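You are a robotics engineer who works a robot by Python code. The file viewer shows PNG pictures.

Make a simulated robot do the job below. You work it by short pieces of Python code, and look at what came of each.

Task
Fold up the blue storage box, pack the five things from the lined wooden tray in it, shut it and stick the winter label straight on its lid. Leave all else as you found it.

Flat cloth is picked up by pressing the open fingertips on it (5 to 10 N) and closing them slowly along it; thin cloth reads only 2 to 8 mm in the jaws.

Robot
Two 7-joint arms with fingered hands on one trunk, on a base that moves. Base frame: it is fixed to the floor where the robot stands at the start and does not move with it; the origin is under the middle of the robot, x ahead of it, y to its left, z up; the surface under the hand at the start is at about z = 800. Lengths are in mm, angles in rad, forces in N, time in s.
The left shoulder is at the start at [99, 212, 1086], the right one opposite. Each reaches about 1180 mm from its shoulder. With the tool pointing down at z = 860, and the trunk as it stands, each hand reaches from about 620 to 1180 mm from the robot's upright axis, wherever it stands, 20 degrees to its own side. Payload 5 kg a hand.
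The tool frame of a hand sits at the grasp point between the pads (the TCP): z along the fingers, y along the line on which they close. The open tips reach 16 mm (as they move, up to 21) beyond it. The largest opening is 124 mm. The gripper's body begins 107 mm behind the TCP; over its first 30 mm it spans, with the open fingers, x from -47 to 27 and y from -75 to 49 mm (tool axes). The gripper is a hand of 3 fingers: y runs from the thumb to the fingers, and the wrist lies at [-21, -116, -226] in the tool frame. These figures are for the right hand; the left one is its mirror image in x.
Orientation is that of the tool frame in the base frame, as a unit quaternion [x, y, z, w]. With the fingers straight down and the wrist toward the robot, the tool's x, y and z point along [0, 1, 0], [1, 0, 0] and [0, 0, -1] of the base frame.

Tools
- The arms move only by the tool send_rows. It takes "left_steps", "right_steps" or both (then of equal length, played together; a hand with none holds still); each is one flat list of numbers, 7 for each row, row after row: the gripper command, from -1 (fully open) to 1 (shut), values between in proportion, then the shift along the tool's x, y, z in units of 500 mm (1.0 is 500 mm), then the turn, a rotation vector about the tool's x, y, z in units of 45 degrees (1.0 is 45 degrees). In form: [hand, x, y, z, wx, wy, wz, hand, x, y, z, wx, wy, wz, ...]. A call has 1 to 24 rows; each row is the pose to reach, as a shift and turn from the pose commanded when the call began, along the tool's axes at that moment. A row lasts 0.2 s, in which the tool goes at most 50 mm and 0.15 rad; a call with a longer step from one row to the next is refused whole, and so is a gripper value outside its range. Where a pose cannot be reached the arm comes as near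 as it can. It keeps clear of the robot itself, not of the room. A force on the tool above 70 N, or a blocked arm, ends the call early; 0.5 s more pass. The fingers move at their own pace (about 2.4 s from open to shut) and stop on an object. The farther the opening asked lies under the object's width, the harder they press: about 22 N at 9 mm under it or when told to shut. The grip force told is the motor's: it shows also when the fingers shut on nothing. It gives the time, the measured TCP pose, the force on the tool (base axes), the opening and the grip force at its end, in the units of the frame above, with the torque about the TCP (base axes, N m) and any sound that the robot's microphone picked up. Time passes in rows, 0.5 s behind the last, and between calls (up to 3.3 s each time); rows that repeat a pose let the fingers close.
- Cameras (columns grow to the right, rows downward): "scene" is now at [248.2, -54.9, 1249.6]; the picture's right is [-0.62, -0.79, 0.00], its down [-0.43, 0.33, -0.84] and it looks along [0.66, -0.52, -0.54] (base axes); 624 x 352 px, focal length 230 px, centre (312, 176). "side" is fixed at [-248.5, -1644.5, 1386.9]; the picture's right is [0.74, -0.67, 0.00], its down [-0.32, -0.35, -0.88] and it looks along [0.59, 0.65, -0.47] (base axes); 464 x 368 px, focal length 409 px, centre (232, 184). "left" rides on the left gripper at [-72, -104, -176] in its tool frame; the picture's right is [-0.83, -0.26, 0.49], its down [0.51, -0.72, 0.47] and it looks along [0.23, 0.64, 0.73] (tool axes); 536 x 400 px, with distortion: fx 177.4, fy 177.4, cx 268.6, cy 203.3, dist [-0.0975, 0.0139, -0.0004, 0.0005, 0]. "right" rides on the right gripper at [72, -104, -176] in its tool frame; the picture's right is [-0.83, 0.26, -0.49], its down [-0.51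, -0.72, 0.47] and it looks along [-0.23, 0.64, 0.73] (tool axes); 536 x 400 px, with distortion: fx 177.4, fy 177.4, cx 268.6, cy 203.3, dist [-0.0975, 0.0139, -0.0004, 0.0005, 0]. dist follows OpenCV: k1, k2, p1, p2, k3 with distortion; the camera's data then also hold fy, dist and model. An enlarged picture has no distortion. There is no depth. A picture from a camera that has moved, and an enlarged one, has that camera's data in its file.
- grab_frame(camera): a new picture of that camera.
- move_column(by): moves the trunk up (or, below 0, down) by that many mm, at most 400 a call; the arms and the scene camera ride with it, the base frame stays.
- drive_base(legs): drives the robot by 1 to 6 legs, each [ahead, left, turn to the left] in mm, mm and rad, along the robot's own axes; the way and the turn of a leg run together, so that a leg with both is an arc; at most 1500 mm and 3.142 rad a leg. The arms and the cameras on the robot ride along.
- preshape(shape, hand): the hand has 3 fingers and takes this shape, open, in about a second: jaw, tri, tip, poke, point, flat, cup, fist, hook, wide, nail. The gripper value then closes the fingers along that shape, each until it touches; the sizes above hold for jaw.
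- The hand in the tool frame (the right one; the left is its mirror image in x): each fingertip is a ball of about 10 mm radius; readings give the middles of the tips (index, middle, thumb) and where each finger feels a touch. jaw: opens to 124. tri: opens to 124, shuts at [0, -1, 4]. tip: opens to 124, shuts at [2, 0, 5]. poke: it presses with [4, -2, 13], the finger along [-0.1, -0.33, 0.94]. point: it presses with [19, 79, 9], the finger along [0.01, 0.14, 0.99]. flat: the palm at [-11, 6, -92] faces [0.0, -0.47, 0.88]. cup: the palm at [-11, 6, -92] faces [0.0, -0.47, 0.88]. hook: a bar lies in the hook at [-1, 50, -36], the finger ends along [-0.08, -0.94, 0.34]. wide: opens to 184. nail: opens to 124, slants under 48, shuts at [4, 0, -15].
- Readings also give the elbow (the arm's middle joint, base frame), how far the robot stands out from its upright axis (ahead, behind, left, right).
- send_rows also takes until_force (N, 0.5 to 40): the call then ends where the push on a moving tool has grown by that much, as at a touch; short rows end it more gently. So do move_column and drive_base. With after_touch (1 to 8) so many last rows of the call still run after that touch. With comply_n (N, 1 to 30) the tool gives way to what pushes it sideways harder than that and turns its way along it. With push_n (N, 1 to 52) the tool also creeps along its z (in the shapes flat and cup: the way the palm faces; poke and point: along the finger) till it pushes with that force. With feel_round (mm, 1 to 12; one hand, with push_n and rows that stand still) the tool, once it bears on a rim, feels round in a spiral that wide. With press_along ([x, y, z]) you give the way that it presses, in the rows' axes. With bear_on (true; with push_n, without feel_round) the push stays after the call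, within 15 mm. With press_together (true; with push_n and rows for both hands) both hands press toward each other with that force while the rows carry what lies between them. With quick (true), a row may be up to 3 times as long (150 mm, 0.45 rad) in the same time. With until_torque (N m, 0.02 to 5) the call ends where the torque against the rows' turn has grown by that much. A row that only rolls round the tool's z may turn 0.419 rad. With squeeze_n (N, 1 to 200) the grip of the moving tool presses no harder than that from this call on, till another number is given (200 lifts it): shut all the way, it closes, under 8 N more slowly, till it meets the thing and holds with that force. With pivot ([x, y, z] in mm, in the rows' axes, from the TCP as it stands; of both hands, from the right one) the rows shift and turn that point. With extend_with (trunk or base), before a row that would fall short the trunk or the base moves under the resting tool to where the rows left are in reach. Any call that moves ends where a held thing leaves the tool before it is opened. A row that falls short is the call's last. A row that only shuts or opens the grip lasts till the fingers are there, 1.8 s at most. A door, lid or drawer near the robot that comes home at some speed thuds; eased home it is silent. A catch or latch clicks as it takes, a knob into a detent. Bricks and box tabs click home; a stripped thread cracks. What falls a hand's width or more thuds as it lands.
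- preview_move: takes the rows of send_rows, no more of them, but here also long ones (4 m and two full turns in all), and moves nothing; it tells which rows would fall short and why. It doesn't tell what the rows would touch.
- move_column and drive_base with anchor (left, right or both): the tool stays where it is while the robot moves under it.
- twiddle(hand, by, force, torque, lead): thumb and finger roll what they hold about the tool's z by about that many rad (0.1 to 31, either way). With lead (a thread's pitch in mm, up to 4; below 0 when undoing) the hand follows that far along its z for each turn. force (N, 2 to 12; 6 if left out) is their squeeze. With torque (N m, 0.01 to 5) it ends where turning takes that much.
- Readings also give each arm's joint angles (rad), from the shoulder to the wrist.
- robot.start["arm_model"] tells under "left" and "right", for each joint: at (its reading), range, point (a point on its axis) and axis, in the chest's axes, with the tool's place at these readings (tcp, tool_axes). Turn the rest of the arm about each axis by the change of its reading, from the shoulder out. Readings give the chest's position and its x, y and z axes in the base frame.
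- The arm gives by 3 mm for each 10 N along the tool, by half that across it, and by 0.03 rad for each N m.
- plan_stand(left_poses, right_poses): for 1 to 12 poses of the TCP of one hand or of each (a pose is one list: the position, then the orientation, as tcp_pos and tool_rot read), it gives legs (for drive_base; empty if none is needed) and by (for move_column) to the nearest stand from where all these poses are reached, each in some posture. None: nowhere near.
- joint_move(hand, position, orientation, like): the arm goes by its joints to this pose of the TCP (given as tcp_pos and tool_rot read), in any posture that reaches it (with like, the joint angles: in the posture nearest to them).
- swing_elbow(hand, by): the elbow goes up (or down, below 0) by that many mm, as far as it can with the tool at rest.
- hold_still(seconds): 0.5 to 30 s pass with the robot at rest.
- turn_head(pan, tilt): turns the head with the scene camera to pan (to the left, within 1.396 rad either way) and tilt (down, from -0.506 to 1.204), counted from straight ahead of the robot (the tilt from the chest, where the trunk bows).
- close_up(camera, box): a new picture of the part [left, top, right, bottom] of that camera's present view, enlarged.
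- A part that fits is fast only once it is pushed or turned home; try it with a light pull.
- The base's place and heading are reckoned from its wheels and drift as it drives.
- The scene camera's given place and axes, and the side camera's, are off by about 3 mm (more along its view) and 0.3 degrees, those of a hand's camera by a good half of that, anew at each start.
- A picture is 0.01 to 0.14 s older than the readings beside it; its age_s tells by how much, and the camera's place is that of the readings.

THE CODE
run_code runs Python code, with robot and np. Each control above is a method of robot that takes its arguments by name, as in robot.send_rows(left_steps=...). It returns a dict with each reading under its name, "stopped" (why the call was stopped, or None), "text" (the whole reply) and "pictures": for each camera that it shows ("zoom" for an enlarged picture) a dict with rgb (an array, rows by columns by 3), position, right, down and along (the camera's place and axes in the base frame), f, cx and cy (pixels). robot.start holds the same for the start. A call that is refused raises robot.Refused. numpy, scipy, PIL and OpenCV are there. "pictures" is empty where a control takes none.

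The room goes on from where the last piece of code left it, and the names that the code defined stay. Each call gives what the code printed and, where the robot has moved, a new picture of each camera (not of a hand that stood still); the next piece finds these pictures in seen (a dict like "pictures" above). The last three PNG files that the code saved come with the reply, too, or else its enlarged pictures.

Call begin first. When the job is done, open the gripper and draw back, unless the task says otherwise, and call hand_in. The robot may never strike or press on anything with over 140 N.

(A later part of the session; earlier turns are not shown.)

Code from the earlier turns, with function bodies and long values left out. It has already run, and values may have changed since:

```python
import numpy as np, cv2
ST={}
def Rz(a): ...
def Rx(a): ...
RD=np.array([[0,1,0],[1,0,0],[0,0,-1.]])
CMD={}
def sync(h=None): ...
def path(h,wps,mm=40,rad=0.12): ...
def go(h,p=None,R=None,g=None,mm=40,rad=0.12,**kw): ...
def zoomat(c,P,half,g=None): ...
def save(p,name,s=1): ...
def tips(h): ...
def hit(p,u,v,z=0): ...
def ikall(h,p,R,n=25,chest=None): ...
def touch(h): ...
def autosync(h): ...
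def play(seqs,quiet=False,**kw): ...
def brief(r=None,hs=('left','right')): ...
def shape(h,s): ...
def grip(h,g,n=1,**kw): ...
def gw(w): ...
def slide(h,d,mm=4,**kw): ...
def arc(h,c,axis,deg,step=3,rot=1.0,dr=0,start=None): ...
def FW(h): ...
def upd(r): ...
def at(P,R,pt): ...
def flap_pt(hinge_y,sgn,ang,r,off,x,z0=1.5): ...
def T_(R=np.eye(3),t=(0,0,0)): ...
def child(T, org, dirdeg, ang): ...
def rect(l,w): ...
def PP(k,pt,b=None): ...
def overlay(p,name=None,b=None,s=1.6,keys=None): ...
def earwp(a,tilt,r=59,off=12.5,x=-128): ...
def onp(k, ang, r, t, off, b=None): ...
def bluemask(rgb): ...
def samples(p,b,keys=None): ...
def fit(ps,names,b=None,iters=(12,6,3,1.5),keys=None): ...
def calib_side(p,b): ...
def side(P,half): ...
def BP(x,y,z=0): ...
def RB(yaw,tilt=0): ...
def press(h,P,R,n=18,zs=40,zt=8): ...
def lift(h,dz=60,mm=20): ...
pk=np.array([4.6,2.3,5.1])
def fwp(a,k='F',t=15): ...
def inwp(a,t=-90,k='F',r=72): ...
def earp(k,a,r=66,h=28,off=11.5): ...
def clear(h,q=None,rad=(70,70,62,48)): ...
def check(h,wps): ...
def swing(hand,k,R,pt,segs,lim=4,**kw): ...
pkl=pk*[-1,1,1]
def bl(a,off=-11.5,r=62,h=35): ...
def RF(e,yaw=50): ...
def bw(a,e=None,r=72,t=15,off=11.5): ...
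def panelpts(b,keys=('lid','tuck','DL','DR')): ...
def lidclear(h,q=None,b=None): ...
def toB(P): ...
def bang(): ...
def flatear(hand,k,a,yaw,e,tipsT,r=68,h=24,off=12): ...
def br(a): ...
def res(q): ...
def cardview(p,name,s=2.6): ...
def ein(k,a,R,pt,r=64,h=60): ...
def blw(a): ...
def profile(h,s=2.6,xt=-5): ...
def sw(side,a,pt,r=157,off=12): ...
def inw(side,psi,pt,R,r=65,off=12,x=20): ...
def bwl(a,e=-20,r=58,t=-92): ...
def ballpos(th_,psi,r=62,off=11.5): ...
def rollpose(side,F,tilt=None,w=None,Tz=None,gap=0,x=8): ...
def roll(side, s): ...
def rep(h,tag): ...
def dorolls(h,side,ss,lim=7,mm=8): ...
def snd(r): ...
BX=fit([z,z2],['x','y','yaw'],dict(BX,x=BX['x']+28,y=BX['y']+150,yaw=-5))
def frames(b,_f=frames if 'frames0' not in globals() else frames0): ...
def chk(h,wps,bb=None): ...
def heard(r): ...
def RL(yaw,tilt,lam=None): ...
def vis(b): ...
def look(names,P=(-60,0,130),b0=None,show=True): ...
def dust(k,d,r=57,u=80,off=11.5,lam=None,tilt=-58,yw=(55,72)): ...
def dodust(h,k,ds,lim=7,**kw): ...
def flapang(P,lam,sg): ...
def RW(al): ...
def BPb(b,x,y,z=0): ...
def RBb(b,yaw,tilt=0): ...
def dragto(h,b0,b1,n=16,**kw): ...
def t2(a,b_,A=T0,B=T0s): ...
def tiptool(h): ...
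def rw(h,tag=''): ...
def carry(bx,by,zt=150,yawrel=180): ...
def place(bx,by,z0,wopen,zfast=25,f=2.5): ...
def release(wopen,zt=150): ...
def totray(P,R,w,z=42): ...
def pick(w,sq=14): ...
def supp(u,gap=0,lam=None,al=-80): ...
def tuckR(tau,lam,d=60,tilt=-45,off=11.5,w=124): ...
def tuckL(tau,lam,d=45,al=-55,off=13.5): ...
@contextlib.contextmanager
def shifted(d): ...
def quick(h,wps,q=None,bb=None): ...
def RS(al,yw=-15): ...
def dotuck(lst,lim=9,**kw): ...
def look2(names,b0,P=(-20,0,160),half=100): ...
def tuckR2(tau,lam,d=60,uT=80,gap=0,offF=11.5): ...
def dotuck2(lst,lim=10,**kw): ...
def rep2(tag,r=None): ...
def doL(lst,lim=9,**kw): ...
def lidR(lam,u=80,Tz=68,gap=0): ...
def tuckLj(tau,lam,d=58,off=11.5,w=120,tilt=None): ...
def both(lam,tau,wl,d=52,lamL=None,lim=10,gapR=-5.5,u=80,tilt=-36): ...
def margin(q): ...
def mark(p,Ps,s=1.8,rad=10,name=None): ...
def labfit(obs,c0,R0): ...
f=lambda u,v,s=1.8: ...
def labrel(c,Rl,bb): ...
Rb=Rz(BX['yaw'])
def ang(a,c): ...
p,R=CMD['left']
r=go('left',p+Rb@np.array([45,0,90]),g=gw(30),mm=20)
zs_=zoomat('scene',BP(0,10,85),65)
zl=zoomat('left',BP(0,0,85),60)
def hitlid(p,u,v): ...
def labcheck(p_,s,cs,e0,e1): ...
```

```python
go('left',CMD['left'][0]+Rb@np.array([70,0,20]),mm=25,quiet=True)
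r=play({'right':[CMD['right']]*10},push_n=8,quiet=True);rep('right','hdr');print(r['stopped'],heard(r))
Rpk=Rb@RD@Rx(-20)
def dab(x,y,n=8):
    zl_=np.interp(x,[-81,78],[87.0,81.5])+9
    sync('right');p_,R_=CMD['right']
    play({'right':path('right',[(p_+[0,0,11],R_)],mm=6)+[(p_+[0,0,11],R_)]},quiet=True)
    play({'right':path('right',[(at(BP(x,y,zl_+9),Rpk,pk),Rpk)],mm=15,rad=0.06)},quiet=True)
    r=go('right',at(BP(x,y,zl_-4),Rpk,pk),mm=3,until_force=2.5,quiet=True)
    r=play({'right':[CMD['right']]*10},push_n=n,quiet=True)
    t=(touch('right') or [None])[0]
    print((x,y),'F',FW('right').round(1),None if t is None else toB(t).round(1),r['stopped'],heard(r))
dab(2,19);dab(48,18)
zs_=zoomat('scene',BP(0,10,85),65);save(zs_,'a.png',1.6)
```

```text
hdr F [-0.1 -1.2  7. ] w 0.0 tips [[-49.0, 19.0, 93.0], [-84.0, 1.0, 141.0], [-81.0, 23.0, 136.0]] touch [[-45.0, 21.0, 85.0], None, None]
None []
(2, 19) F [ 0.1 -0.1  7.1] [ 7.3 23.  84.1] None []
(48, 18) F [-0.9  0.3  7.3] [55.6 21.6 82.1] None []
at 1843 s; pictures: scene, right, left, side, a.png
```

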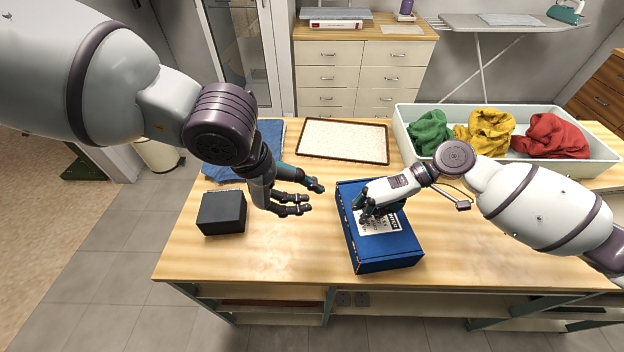

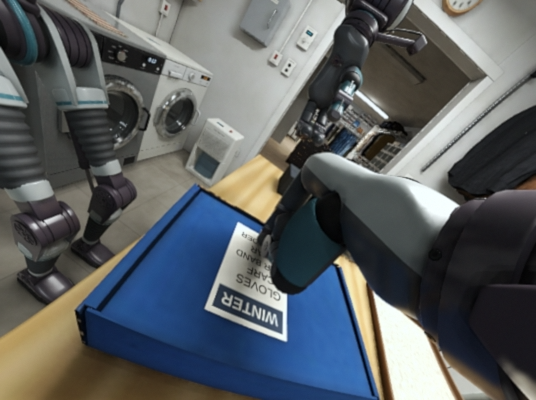

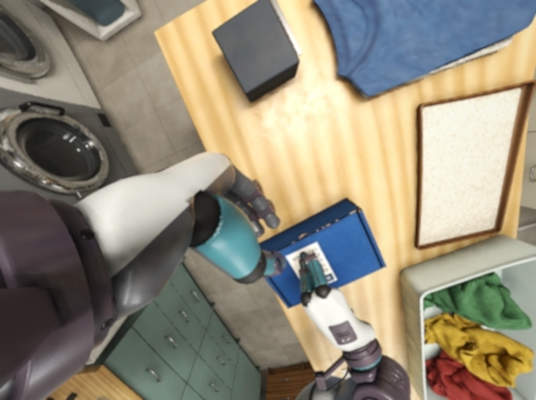

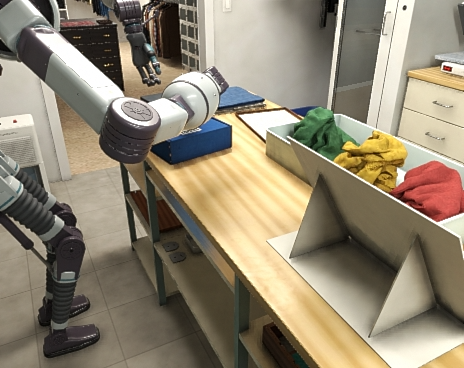

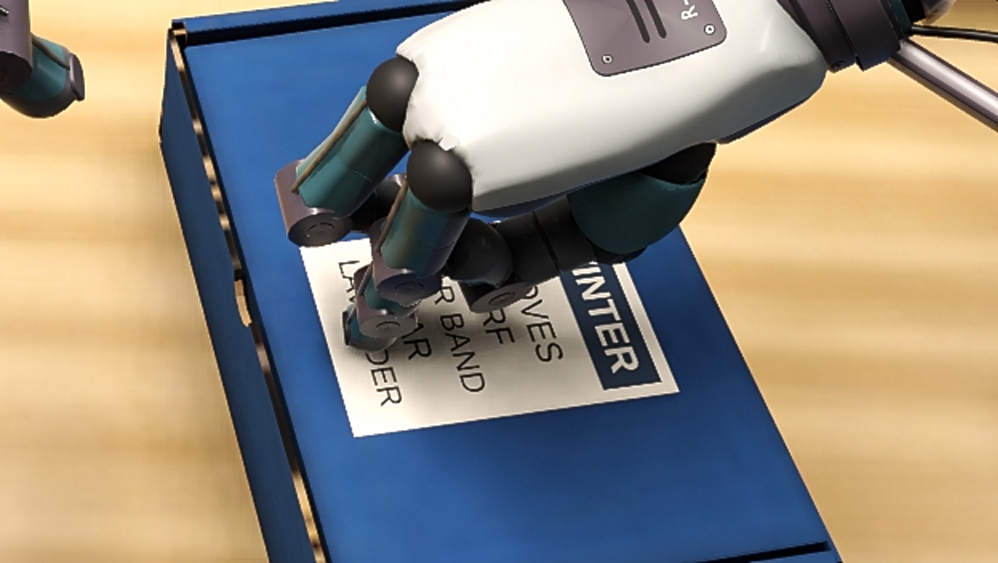

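```python
for x,y in [(45,43),(22,43),(-2,44),(-26,44),(-49,44),(-26,17),(22,16),(44,-13),(21,-13),(-3,-12),(-27,-12),(-50,-11)]:
    dab(x,y)
sync('right');p_,R_=CMD['right']
go('right',p_+[0,0,12],mm=6,quiet=True);go('right',p_+Rb@np.array([-25,-20,45]),mm=15)
zs_=zoomat('scene',BP(0,10,85),65);save(zs_,'a.png',1.6)
```

```text
(45, 43) F [-0.4 -1.3  7.2] [48.5 44.8 82.4] None []
(22, 43) F [ 0.2 -0.   7.1] [26.5 45.3 80.6] None []
(-2, 44) F [ 0.1 -0.3  7.2] [ 4.1 46.7 84.3] None []
(-26, 44) F [-0.   0.1  7.2] [-20.4  48.9  83.9] None []
(-49, 44) F [-0.   0.   7.3] [-41.7  46.1  84.5] None []
(-26, 17) F [-0.  -1.   7.2] [-18.6  20.4  84.5] None []
(22, 16) F [0.3 0.1 7.2] [28.  17.9 83.3] None []
(44, -13) F [-0.3  0.7  7.6] [49.6 -9.4 81.9] None []
(21, -13) F [ 0.2 -0.6  7.1] [25.9 -9.1 82.7] None []
(-3, -12) F [-0.7 -0.5  7. ] [ 0.2 -8.3 83.4] None []
(-27, -12) F [-0.4 -0.8  7. ] [-24.4  -9.1  86.6] None []
(-50, -11) F [-0.  -0.9  7.1] [-44.6  -6.   85.9] None []
R [ 79.  165.3 143.5] F [-0.8  0.8 -0.8] w 0.0 gf 0.0 touch None
at 1916 s; pictures: scene, right, side, a.png
```

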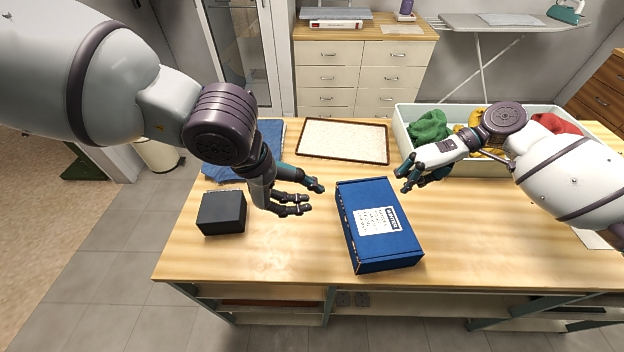

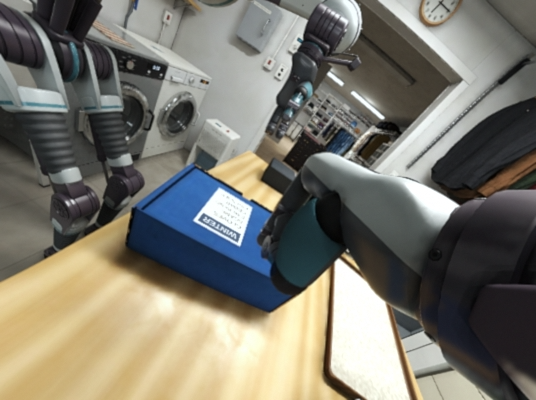

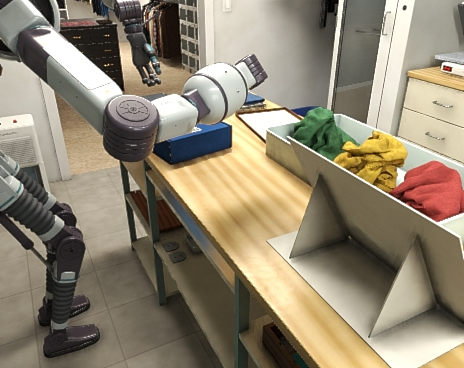

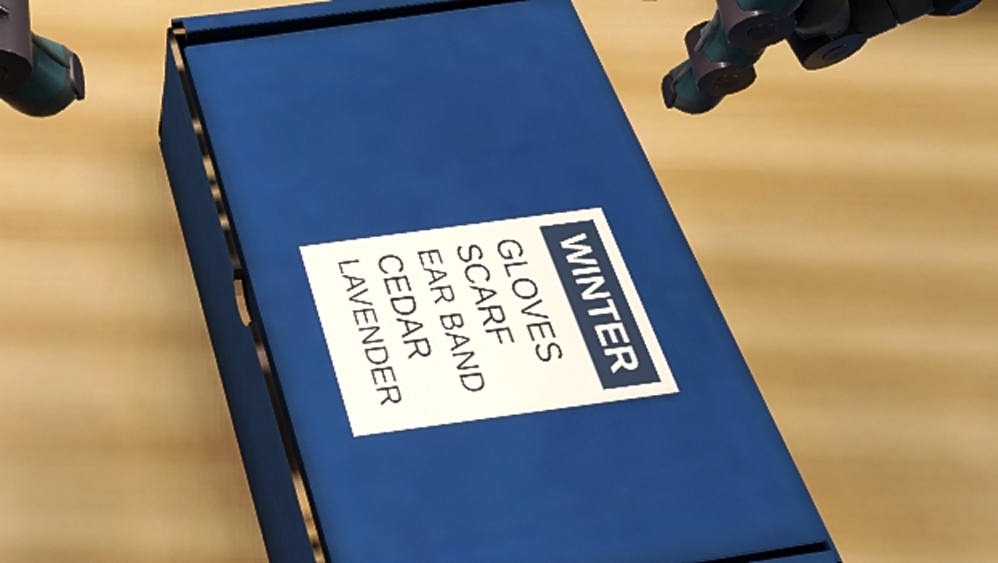

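```python
Rt=Rb@RD@Rx(-36)
wR=[(at(BP(-30,19,106),Rt,pk),Rt)];chk('right',wR)
play({'right':path('right',wR,mm=15,rad=0.06)},quiet=True)
go('right',at(BP(-30,19,90),Rt,pk),mm=2,until_force=1.5,quiet=True)
pa=[float(x) for x in Rt.T@np.array([0,0,-1.])]
play({'right':[CMD['right']]*6},push_n=2.5,press_along=pa,quiet=True);rep('right','on')
z0=zoomat('scene',BP(0,10,85),65)
sync('right');p_,R_=CMD['right']
r=play({'right':path('right',[(p_+Rb@np.array([-6,0,0]),R_)],mm=1)},push_n=2.5,press_along=pa,quiet=True);rep('right','drag')
z1=zoomat('scene',BP(0,10,85),65)
save(z0,'a.png',1.6);save(z1,'b.png',1.6)
```

```text
[ 25. 203. 109.] err 0 {'stand': 212, 'bin': 94, 'table': 151, 'disp': 573} {'upper': 349, 'fore': 155, 'wrist': 179, 'palm': 75, 'cam': 151} [ 0.73  1.   -0.5   1.79  2.28 -1.29 -1.47]
on F [0.  0.4 2.2] w 0.0 tips [[-31.0, 18.0, 94.0], [-72.0, 1.0, 139.0], [-68.0, 21.0, 134.0]] touch [[-32.0, 18.0, 86.0], None, None]
drag F [-0.3  2.7  3. ] w 0.0 tips [[-37.0, 17.0, 94.0], [-78.0, -0.0, 138.0], [-74.0, 20.0, 134.0]] touch [[-38.0, 17.0, 85.0], None, None]
at 1922 s; pictures: scene, right, side, a.png, b.png
```

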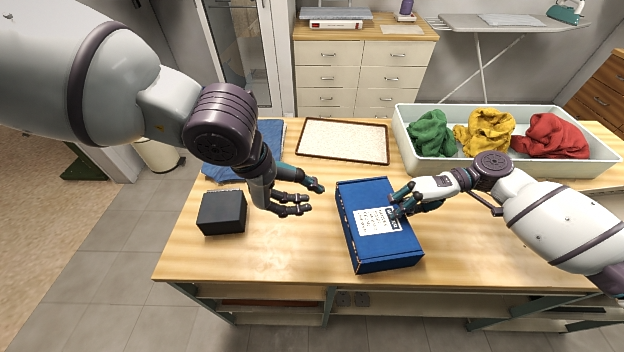

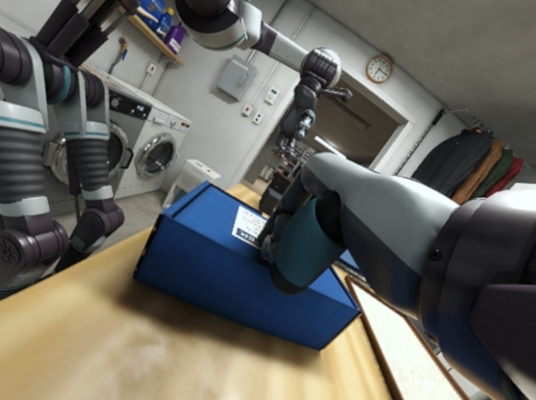

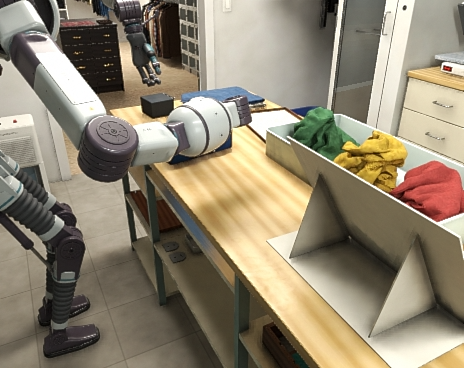

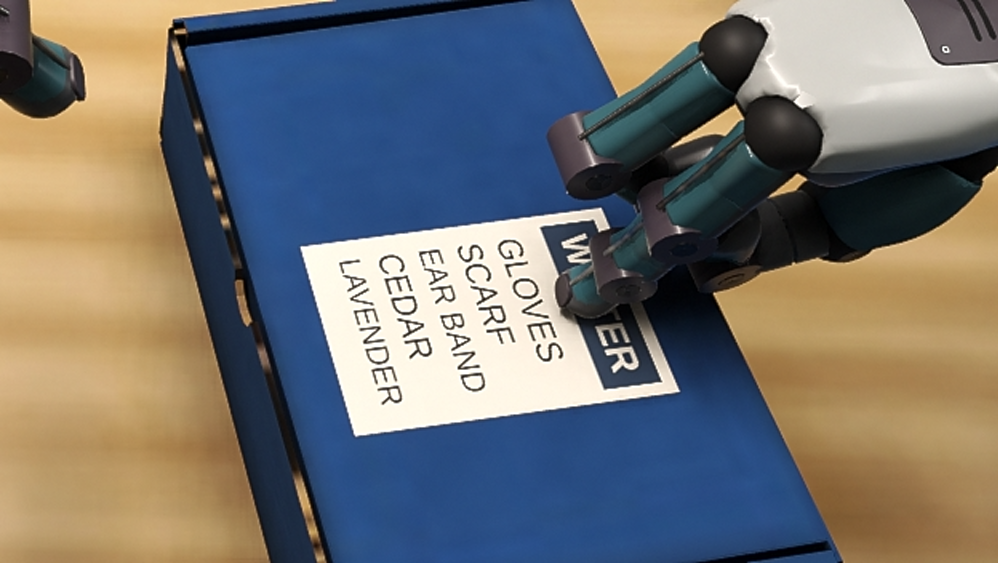

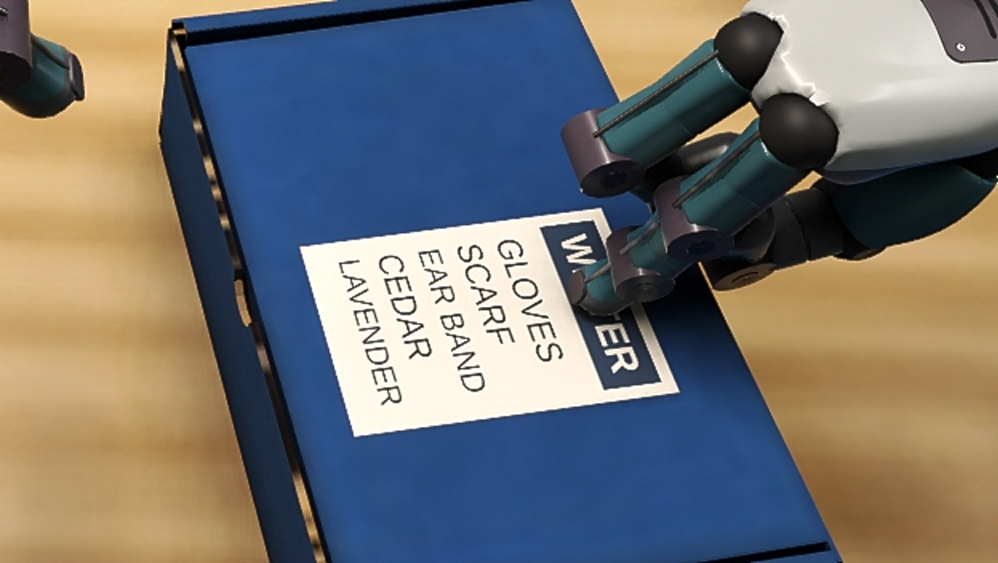

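```python
for x,y in [(-38,34),(-38,-4),(-2,15),(35,34),(35,-4)]:
    dab(x,y,12)
sync('right');p_,R_=CMD['right']
go('right',p_+[0,0,14],mm=6,quiet=True)
wR=[(p_+[0,0,50],R_),(np.array([40,60,230.]),R_)];chk('right',wR)
play({'right':path('right',wR,mm=25)})
shape('right','jaw');shape('left','jaw')
pL,RL_=CMD['left'];wL=[(pL+[0,60,40],RL_,-1)];chk('left',wL)
play({'left':path('left',wL,mm=25)},squeeze_n=200)
zs_=zoomat('scene',BP(0,0,60),80);save(zs_,'a.png',1.6)
zq=side(BP(0,0,50),55);save(zq,'b.png',1.8)
zl=zoomat('left',BP(0,0,60),80);save(zl,'c.png',1.8)
```

```text
(-38, 34) F [-1.2 -1.  10.9] [-30.6  37.3  85.7] None []
(-38, -4) F [-2.5 -0.3 10.4] [-31.8  -0.1  85.3] None []
(-2, 15) F [-0.7 -1.7 10.8] [ 4.1 15.4 83.9] None []
(35, 34) F [ 0.6  1.1 11.4] [27.4 43.6 84. ] None []
(35, -4) F [-0.5  0.9 10.9] [41.1  0.7 83. ] None []
[ 38. 271. 144.] err 0 {'stand': 236, 'bin': 136, 'table': 190, 'disp': 500} {'upper': 310, 'fore': 169, 'wrist': 194, 'palm': 127, 'cam': 169} [ 0.93  0.93 -0.6   1.96  1.93 -1.26 -1.08]
[ 40.  60. 230.] err 0 {'stand': 160, 'bin': 202, 'table': 288, 'disp': 663} {'upper': 400, 'fore': 347, 'wrist': 378, 'palm': 241, 'cam': 350} [ 0.9   1.19 -0.4   1.76  2.24 -1.52 -1.32]
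R [ 39.9  60.8 230.4] F [-0.5 -0.   0.1] w 0.0 gf 0.0 touch None
[ -2. 484. 270.] err 0 {'stand': 917, 'bin': 578, 'table': 420, 'disp': 348} {'upper': 559, 'fore': 434, 'wrist': 458, 'palm': 322, 'cam': 434} [ 2.59  0.91 -2.23  2.42 -1.46  0.88 -0.  ]
L [ -3.5 482.3 270.9] F [ 0.5 -0.6  0.3] w 122.6 gf 0.0 touch None
at 1961 s; pictures: scene, right, left, side, a.png, b.png, c.png
```

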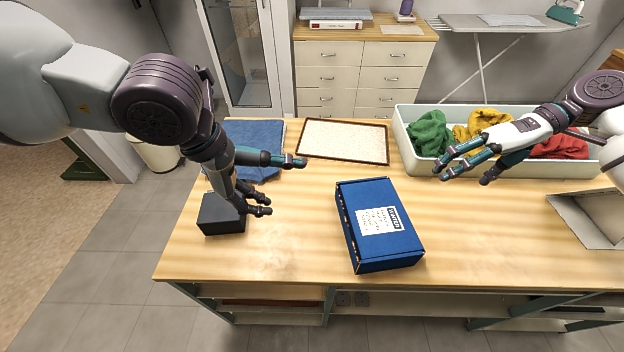

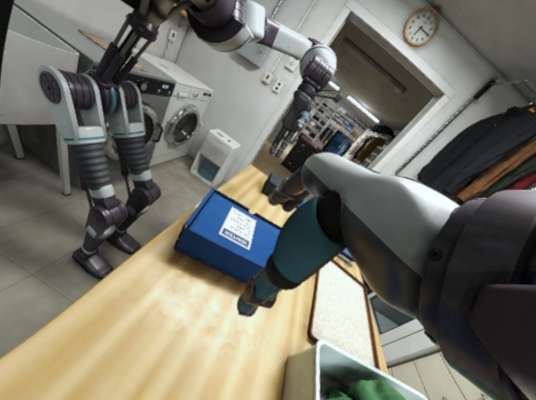

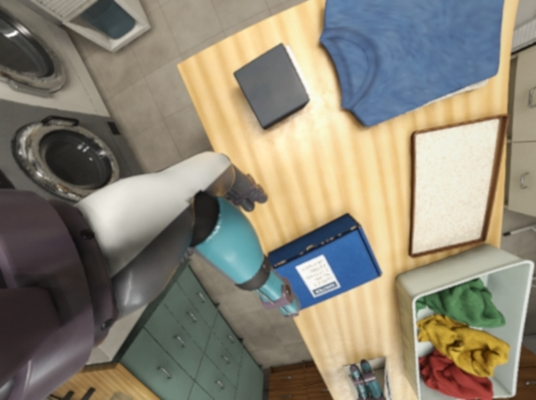

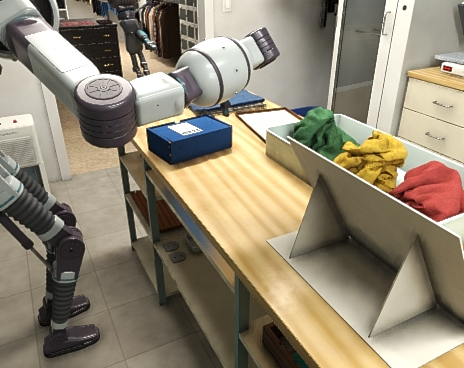

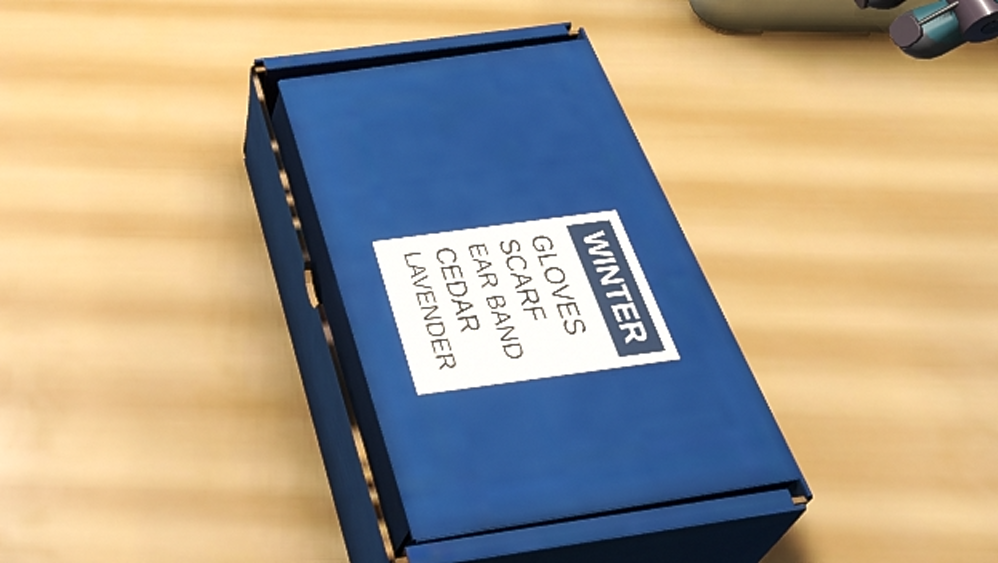

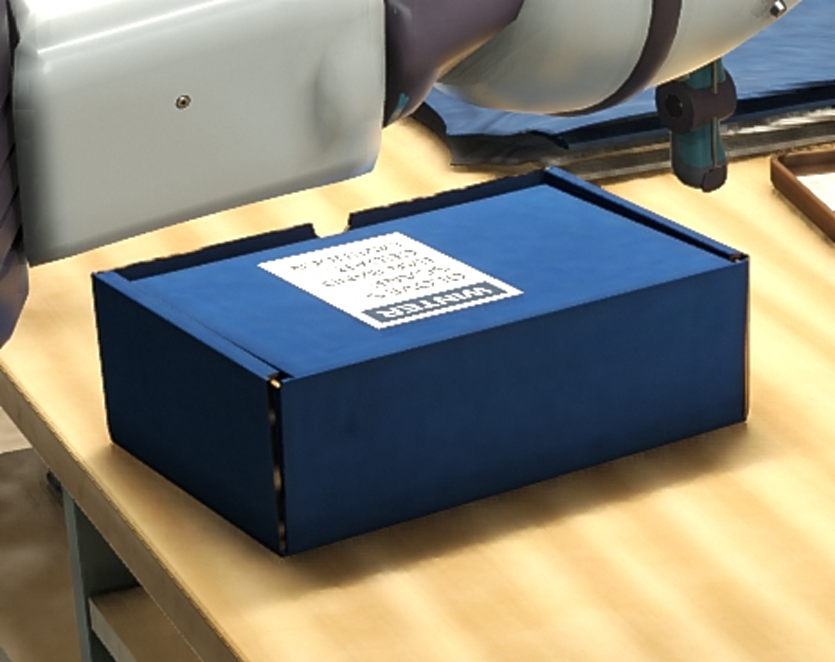

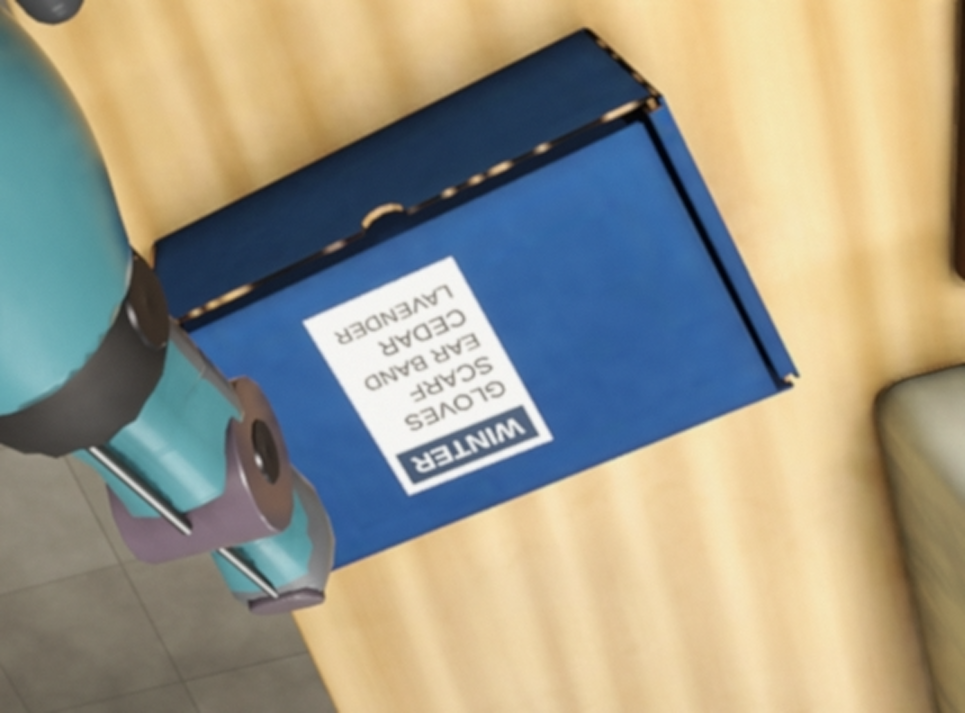

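```python
bS2=fit([zs_],['x','y','yaw','B'],vis(dict(BX,x=33,B=88,lid=95)));save(overlay(zs_,b=bS2,s=1.6,keys=['F','B','L1','R1','lid']),'a.png')
zq1=side(BP(-80,125,50),16);save(zq1,'b.png',1.6)
zq2=zoomat('scene',BP(0,125,60),38);save(zq2,'c.png',1.6)
for nm,(u,v) in {'hinge far':(584,30),'side far end':(571,23),'hinge near':(812,497),'side near end':(806,506),'lid front far':(279,80),'lid front near':(412,541),'front wall far':(254,70),'front wall near':(396,560)}.items():
    print(nm,toB(hit(zs_,*f(u,v,1.6),81.5 if 'lid' in nm else 87)-[0,5.5,0]).round(1))
```

```text
{'x': 33.3, 'y': 245.0, 'yaw': 96.6, 'B': 87.6} inliers 0.90
hinge far [ -85.9 -120.4   87. ]
side far end [ -81.1 -125.9   87. ]
hinge near [-85.1 128.7  87. ]
side near end [-81.  131.8  87. ]
lid front far [  74.3 -115.8   81.5]
lid front near [ 75.9 120.1  81.5]
front wall far [  86.6 -119.6   87. ]
front wall near [ 85.7 128.3  87. ]
at 1961 s; pictures: a.png, b.png, c.png
```

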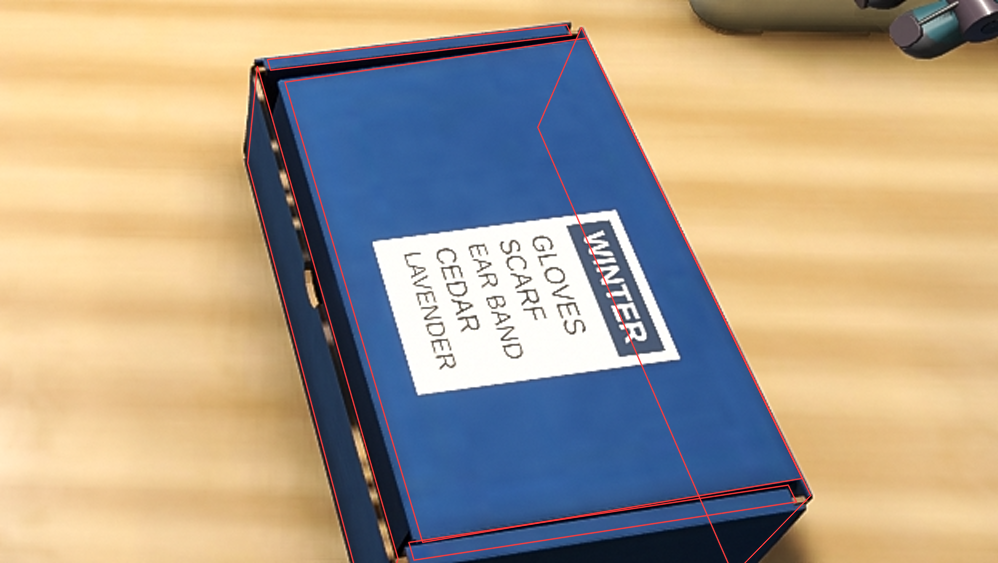

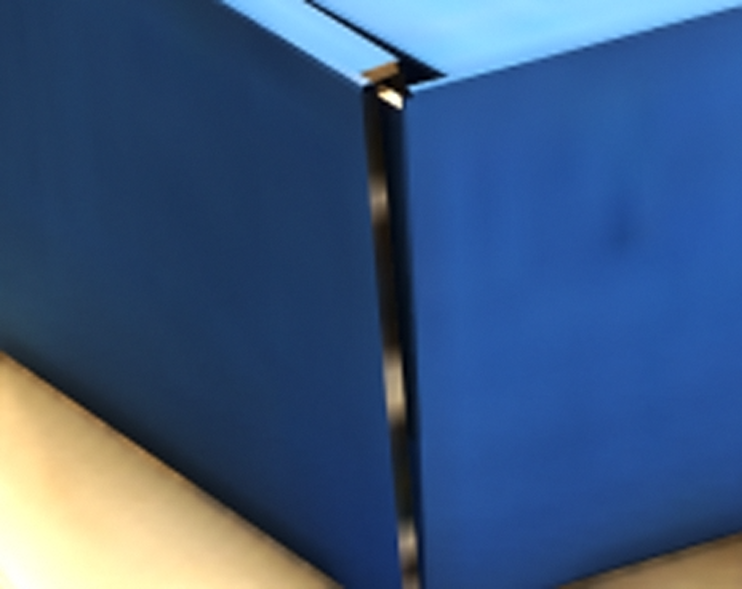

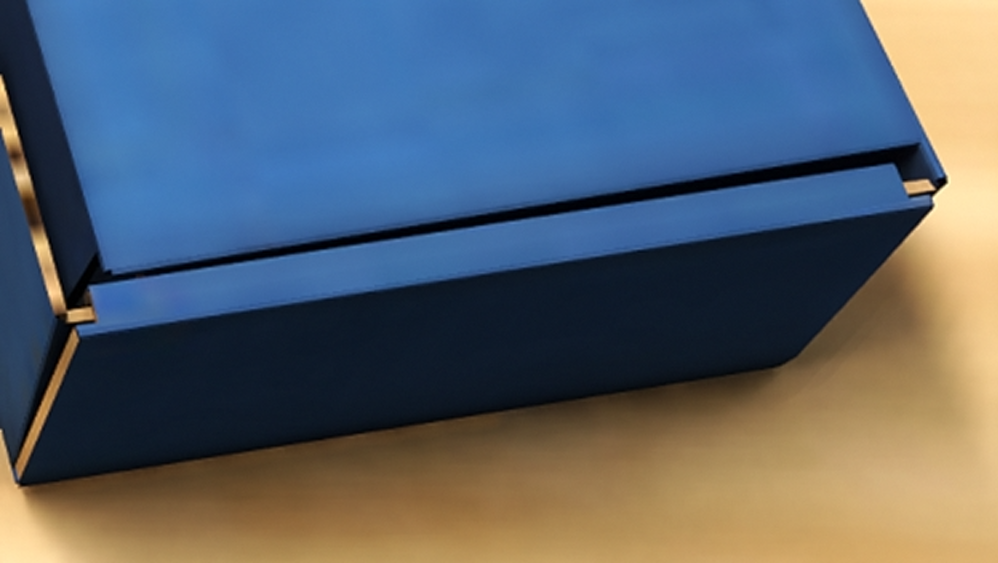

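```python
BX.update(x=34.0,y=239.4,yaw=96.6,B=88,lid=94.5)
Rb=Rz(BX['yaw']);RLs=Rb@RD@Rx(45);RRs=Rb@RD@Rx(-25)
print(ST['left_fingertips'],ST['right_fingertips'])
fl=np.mean(np.array(ST['left_fingertips'])[:2],0);tr=np.array(ST['right_fingertips'])[2]
wL=[(at(BP(125,0,130),RLs,fl),RLs),(at(BP(112,0,62),RLs,fl),RLs)]
wR=[(at(BP(-120,0,150),RRs,tr),RRs),(at(BP(-110,0,74),RRs,tr),RRs)]
chk('left',wL);chk('right',wR)
th_=np.array(ST['left_fingertips'])[2];fr=np.mean(np.array(ST['right_fingertips'])[:2],0)
print('L thumb',toB(at(BP(96,0,62),RLs,fl)+RLs@th_).round(),'R fingers',toB(at(BP(-91,0,74),RRs,tr)+RRs@fr).round())
```

```text
[[-7.7, 71.1, 3.9], [15.7, 71.0, 5.3], [0.1, -73.2, 1.8]] [[8.2, 67.2, 5.1], [-15.7, 70.6, 5.9], [-0.3, -71.5, 1.6]]
[ 29. 317. 183.] err 0 {'stand': 701, 'bin': 364, 'table': 352, 'disp': 336} {'upper': 558, 'fore': 284, 'wrist': 308, 'palm': 159, 'cam': 283} [ 2.34  0.38 -2.1   2.13 -1.5   0.93  0.23]
[ 31. 304. 115.] err 0 {'stand': 677, 'bin': 320, 'table': 284, 'disp': 286} {'upper': 544, 'fore': 214, 'wrist': 238, 'palm': 93, 'cam': 213} [ 2.24  0.31 -2.16  2.08 -1.62  0.87  0.29]
[ 40. 184. 182.] err 0 {'stand': 203, 'bin': 149, 'table': 225, 'disp': 601} {'upper': 353, 'fore': 231, 'wrist': 255, 'palm': 157, 'cam': 228} [ 0.86  1.04 -0.47  1.87  2.14 -1.36 -1.24]
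[ 39. 194. 106.] err 0 {'stand': 215, 'bin': 100, 'table': 178, 'disp': 566} {'upper': 340, 'fore': 165, 'wrist': 189, 'palm': 81, 'cam': 162} [ 0.79  0.99 -0.51  1.82  2.08 -1.32 -1.33]
L thumb [ -4.  -4. 166.] R fingers [ 38.  -3. 130.]
at 1961 s; pictures: none, as the robot has not moved
```

```python
shape('left','poke');shape('right','poke');print(ST['left_fingertips'],pkl)
RLs=Rb@RD@Rx(35);RRs=Rb@RD@Rx(-38)
wL=[(at(BP(130,0,135),RLs,pkl),RLs),(at(BP(108,0,62),RLs,pkl),RLs)]
wR=[(at(BP(-125,0,140),RRs,pk),RRs),(at(BP(-110,0,73),RRs,pk),RRs)]
chk('left',wL);chk('right',wR)
play({'left':path('left',wL,mm=20,rad=0.08)});play({'right':path('right',wR,mm=20,rad=0.08)})
rep('left','');rep('right','')
zs_=zoomat('scene',BP(0,0,60),80);save(zs_,'a.png',1.6)
```

```text
[[-3.9, 1.5, 3.0], [12.7, -4.0, -56.0], [-8.5, -5.0, -50.1]] [-4.6  2.3  5.1]
[ 14. 369. 140.] err 0 {'stand': 703, 'bin': 362, 'table': 316, 'disp': 305} {'upper': 556, 'fore': 254, 'wrist': 278, 'palm': 154, 'cam': 251} [ 2.33  0.36 -2.17  2.15 -1.51  1.03  0.25]
[ 17. 347.  67.] err 0 {'stand': 673, 'bin': 316, 'table': 243, 'disp': 259} {'upper': 536, 'fore': 178, 'wrist': 202, 'palm': 88, 'cam': 175} [ 2.21  0.27 -2.23  2.07 -1.62  0.98  0.31]
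[ 54. 111. 143.] err 0 {'stand': 155, 'bin': 79, 'table': 177, 'disp': 665} {'upper': 351, 'fore': 247, 'wrist': 271, 'palm': 141, 'cam': 244} [ 0.76  1.01 -0.4   1.61  2.36 -1.49 -1.51]
[ 52. 126.  76.] err 0 {'stand': 171, 'bin': 59, 'table': 110, 'disp': 645} {'upper': 333, 'fore': 205, 'wrist': 229, 'palm': 81, 'cam': 204} [ 0.73  0.95 -0.44  1.55  2.3  -1.48 -1.59]
L [ 19.4 349.4  68.1] F [0.3 0.7 0.2] w 0.1 gf 0.1 touch None
R [ 51.6 125.3  75.2] F [0.  0.3 0. ] w 0.0 gf 0.0 touch None
 F [0.2 0.7 0.6] w 0.1 tips [[110.0, -2.0, 65.0], [140.0, 14.0, 116.0], [135.0, -7.0, 112.0]] touch []
 F [0.  0.3 0. ] w 0.0 tips [[-112.0, 1.0, 73.0], [-153.0, -17.0, 117.0], [-150.0, 3.0, 111.0]] touch []
at 1970 s; pictures: scene, right, left, side, a.png
```

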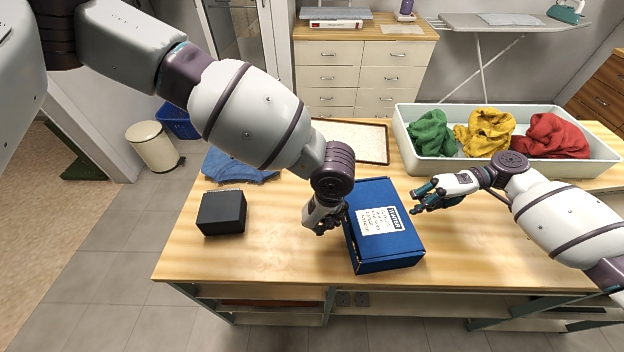

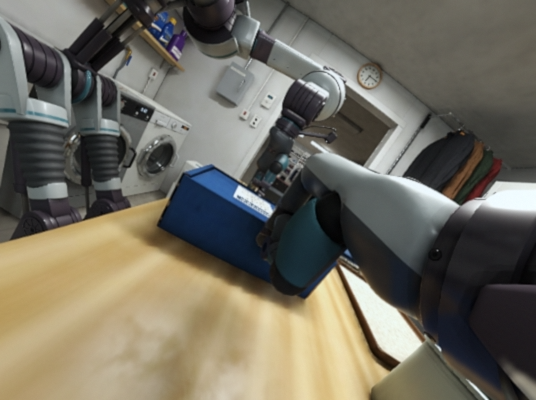

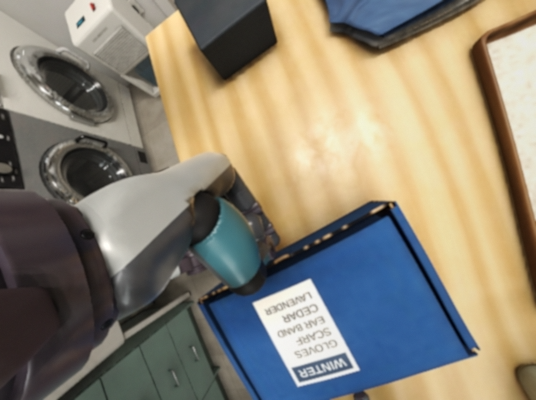

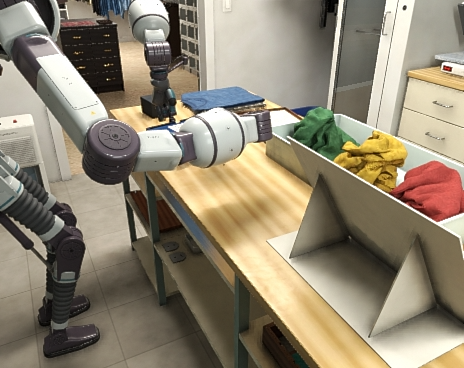

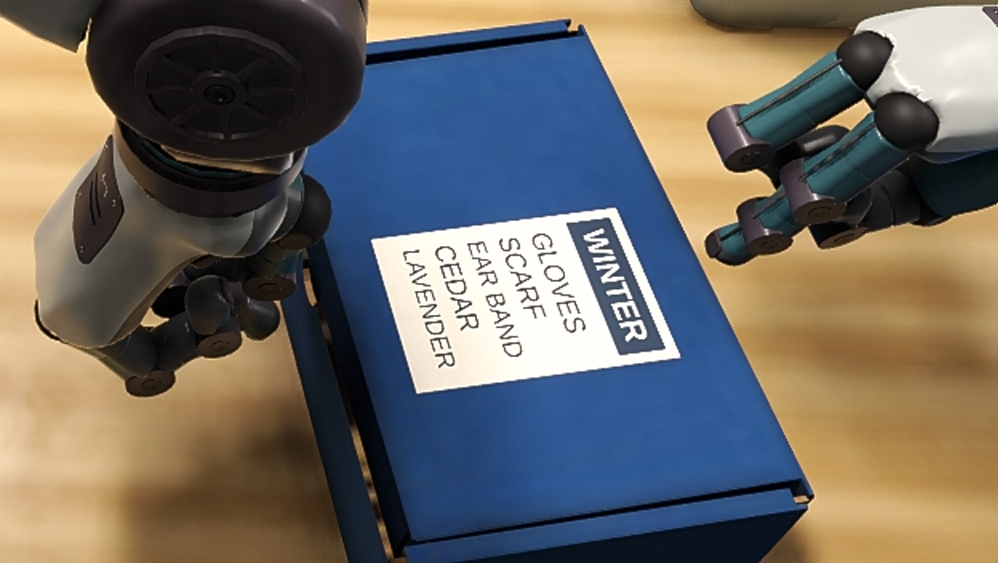

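```python
for x in (102,99,97,95):
    go('left',at(BP(x,0,60),RLs,pkl),mm=2,quiet=True);rep('left',x)
    if touch('left') and any(t is not None for t in touch('left')): break
for x in (-102,-99,-97,-95,-93,-91,-89):
    r=go('right',at(BP(x,0,73),RRs,pk),mm=1.5,quiet=True);rep2(x,r)
    if np.linalg.norm(FW('right'))>4.5: break
zs_=zoomat('scene',BP(0,0,60),80);save(zs_,'a.png',1.6)
```

```text
102 F [ 0.3 -0.   0.6] w 0.1 tips [[102.0, 2.0, 62.0], [132.0, 19.0, 114.0], [127.0, -2.0, 110.0]] touch []
99 F [ 0.5 -0.4 -0.2] w 0.1 tips [[99.0, 1.0, 61.0], [128.0, 18.0, 113.0], [124.0, -3.0, 108.0]] touch []
97 F [ 0.9  0.3 -0.8] w 0.1 tips [[97.0, 3.0, 60.0], [127.0, 19.0, 112.0], [122.0, -2.0, 107.0]] touch [[88.0, 2.0, 59.0], None, None]
-102 FR [-0.4  0.   0.4] FL [-0.   0.6 -0.2] wR 0.0 tR [] tL [] []
-99 FR [ 0.6 -0.3 -0.6] FL [-0.3  1.   0.7] wR 0.0 tR [] tL [] []
-97 FR [-0.4 -0.3  0.1] FL [1.2 0.2 0.3] wR 0.0 tR [] tL [] []
-95 FR [0.5 0.2 0.3] FL [0.8 0.3 0. ] wR 0.0 tR [] tL [] []
-93 FR [ 0.1 -1.3  1.9] FL [-0.3  0.4  0.6] wR 0.0 tR [[-85.0, 5.0, 68.0], None, None] tL [[88.0, 3.0, 59.0], None, None] []
-91 FR [-0.7 -2.3  1.2] FL [-0.6  1.2 -0.3] wR 0.0 tR [[-84.0, 3.0, 67.0], None, None] tL [[87.0, 2.0, 60.0], None, None] []
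-89 FR [ 0.7 -2.5 -0.6] FL [-0.   1.5 -0.2] wR 0.0 tR [[-81.0, 4.0, 67.0], None, None] tL [[89.0, 3.0, 59.0], None, None] []
at 1979 s; pictures: scene, right, left, side, a.png
```

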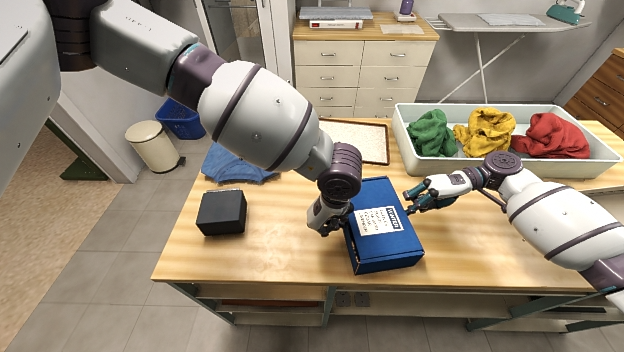

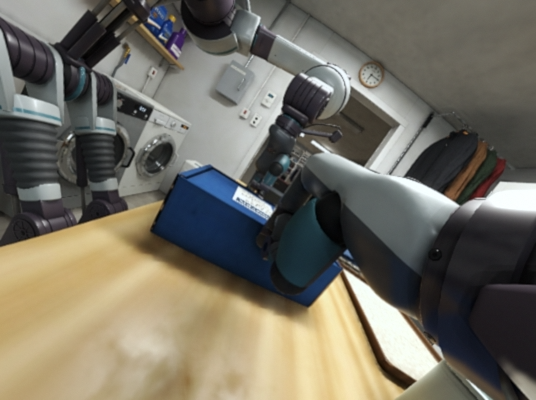

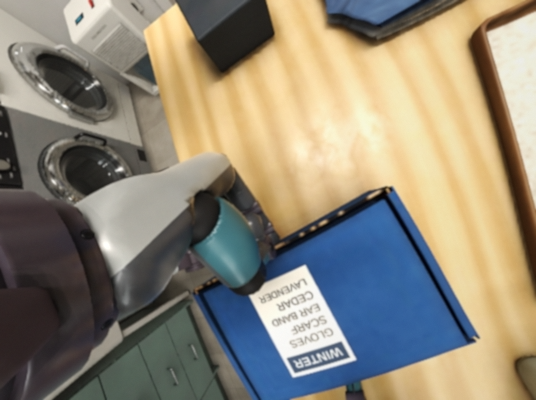

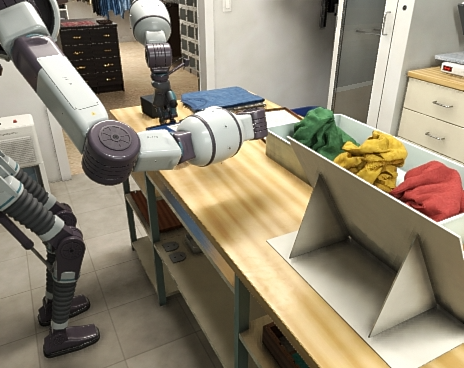

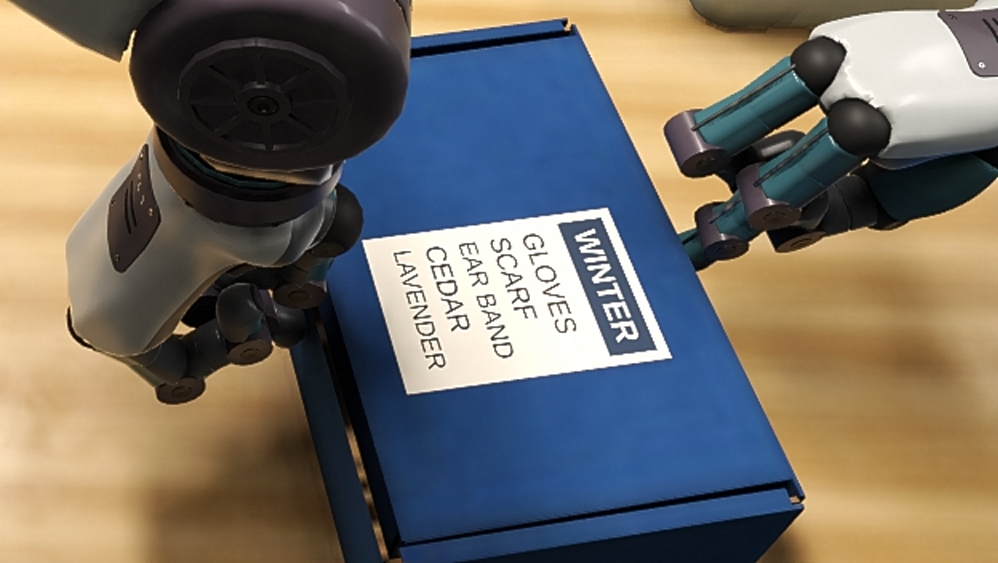

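```python
for x in (-87,-85):
    r=go('right',at(BP(x,0,73),RRs,pk),mm=1.5,quiet=True);rep2(x,r)
    if np.linalg.norm(FW('right'))>5: break
z0=zoomat('scene',BP(0,0,60),80);save(z0,'a.png',1.6)
go('right',at(BP(-100,0,73),RRs,pk),mm=2.5,quiet=True);go('left',at(BP(110,0,62),RLs,pkl),mm=3,quiet=True)
play({'left':path('left',[(at(BP(140,0,140),RLs,pkl),RLs),(at(BP(230,10,230),RLs,pkl),RLs)],mm=20)})
play({'right':path('right',[(at(BP(-125,0,140),RRs,pk),RRs),(np.array([30,60,230.]),Rb@RD@Rx(-20))],mm=20)})
zs_=zoomat('scene',BP(0,0,60),80);save(zs_,'b.png',1.6)
bS2=fit([zs_],['x','y','yaw','B'],vis(dict(BX,x=33,B=90,lid=92.5)))
```

```text
-87 FR [-0.2 -3.3 -1.5] FL [-2.   3.2 -0.2] wR 0.0 tR [[-80.0, 3.0, 66.0], None, None] tL [[90.0, 2.0, 60.0], None, None] []
-85 FR [ 0.8 -2.4 -0.9] FL [-0.5  3.   1.1] wR 0.0 tR [[-78.0, 2.0, 66.0], None, None] tL [[90.0, 2.0, 60.0], None, None] []
L [ -7.4 467.6 236.7] F [ 0.1 -0.2 -0.5] w 0.1 gf 0.1 touch None
R [ 27.6  61.2 231. ] F [0.  1.4 0.2] w 0.0 gf 0.0 touch None
{'x': 33.5, 'y': 246.5, 'yaw': 96.5, 'B': 91.9} inliers 0.94
at 1989 s; pictures: scene, right, left, side, a.png, b.png
```

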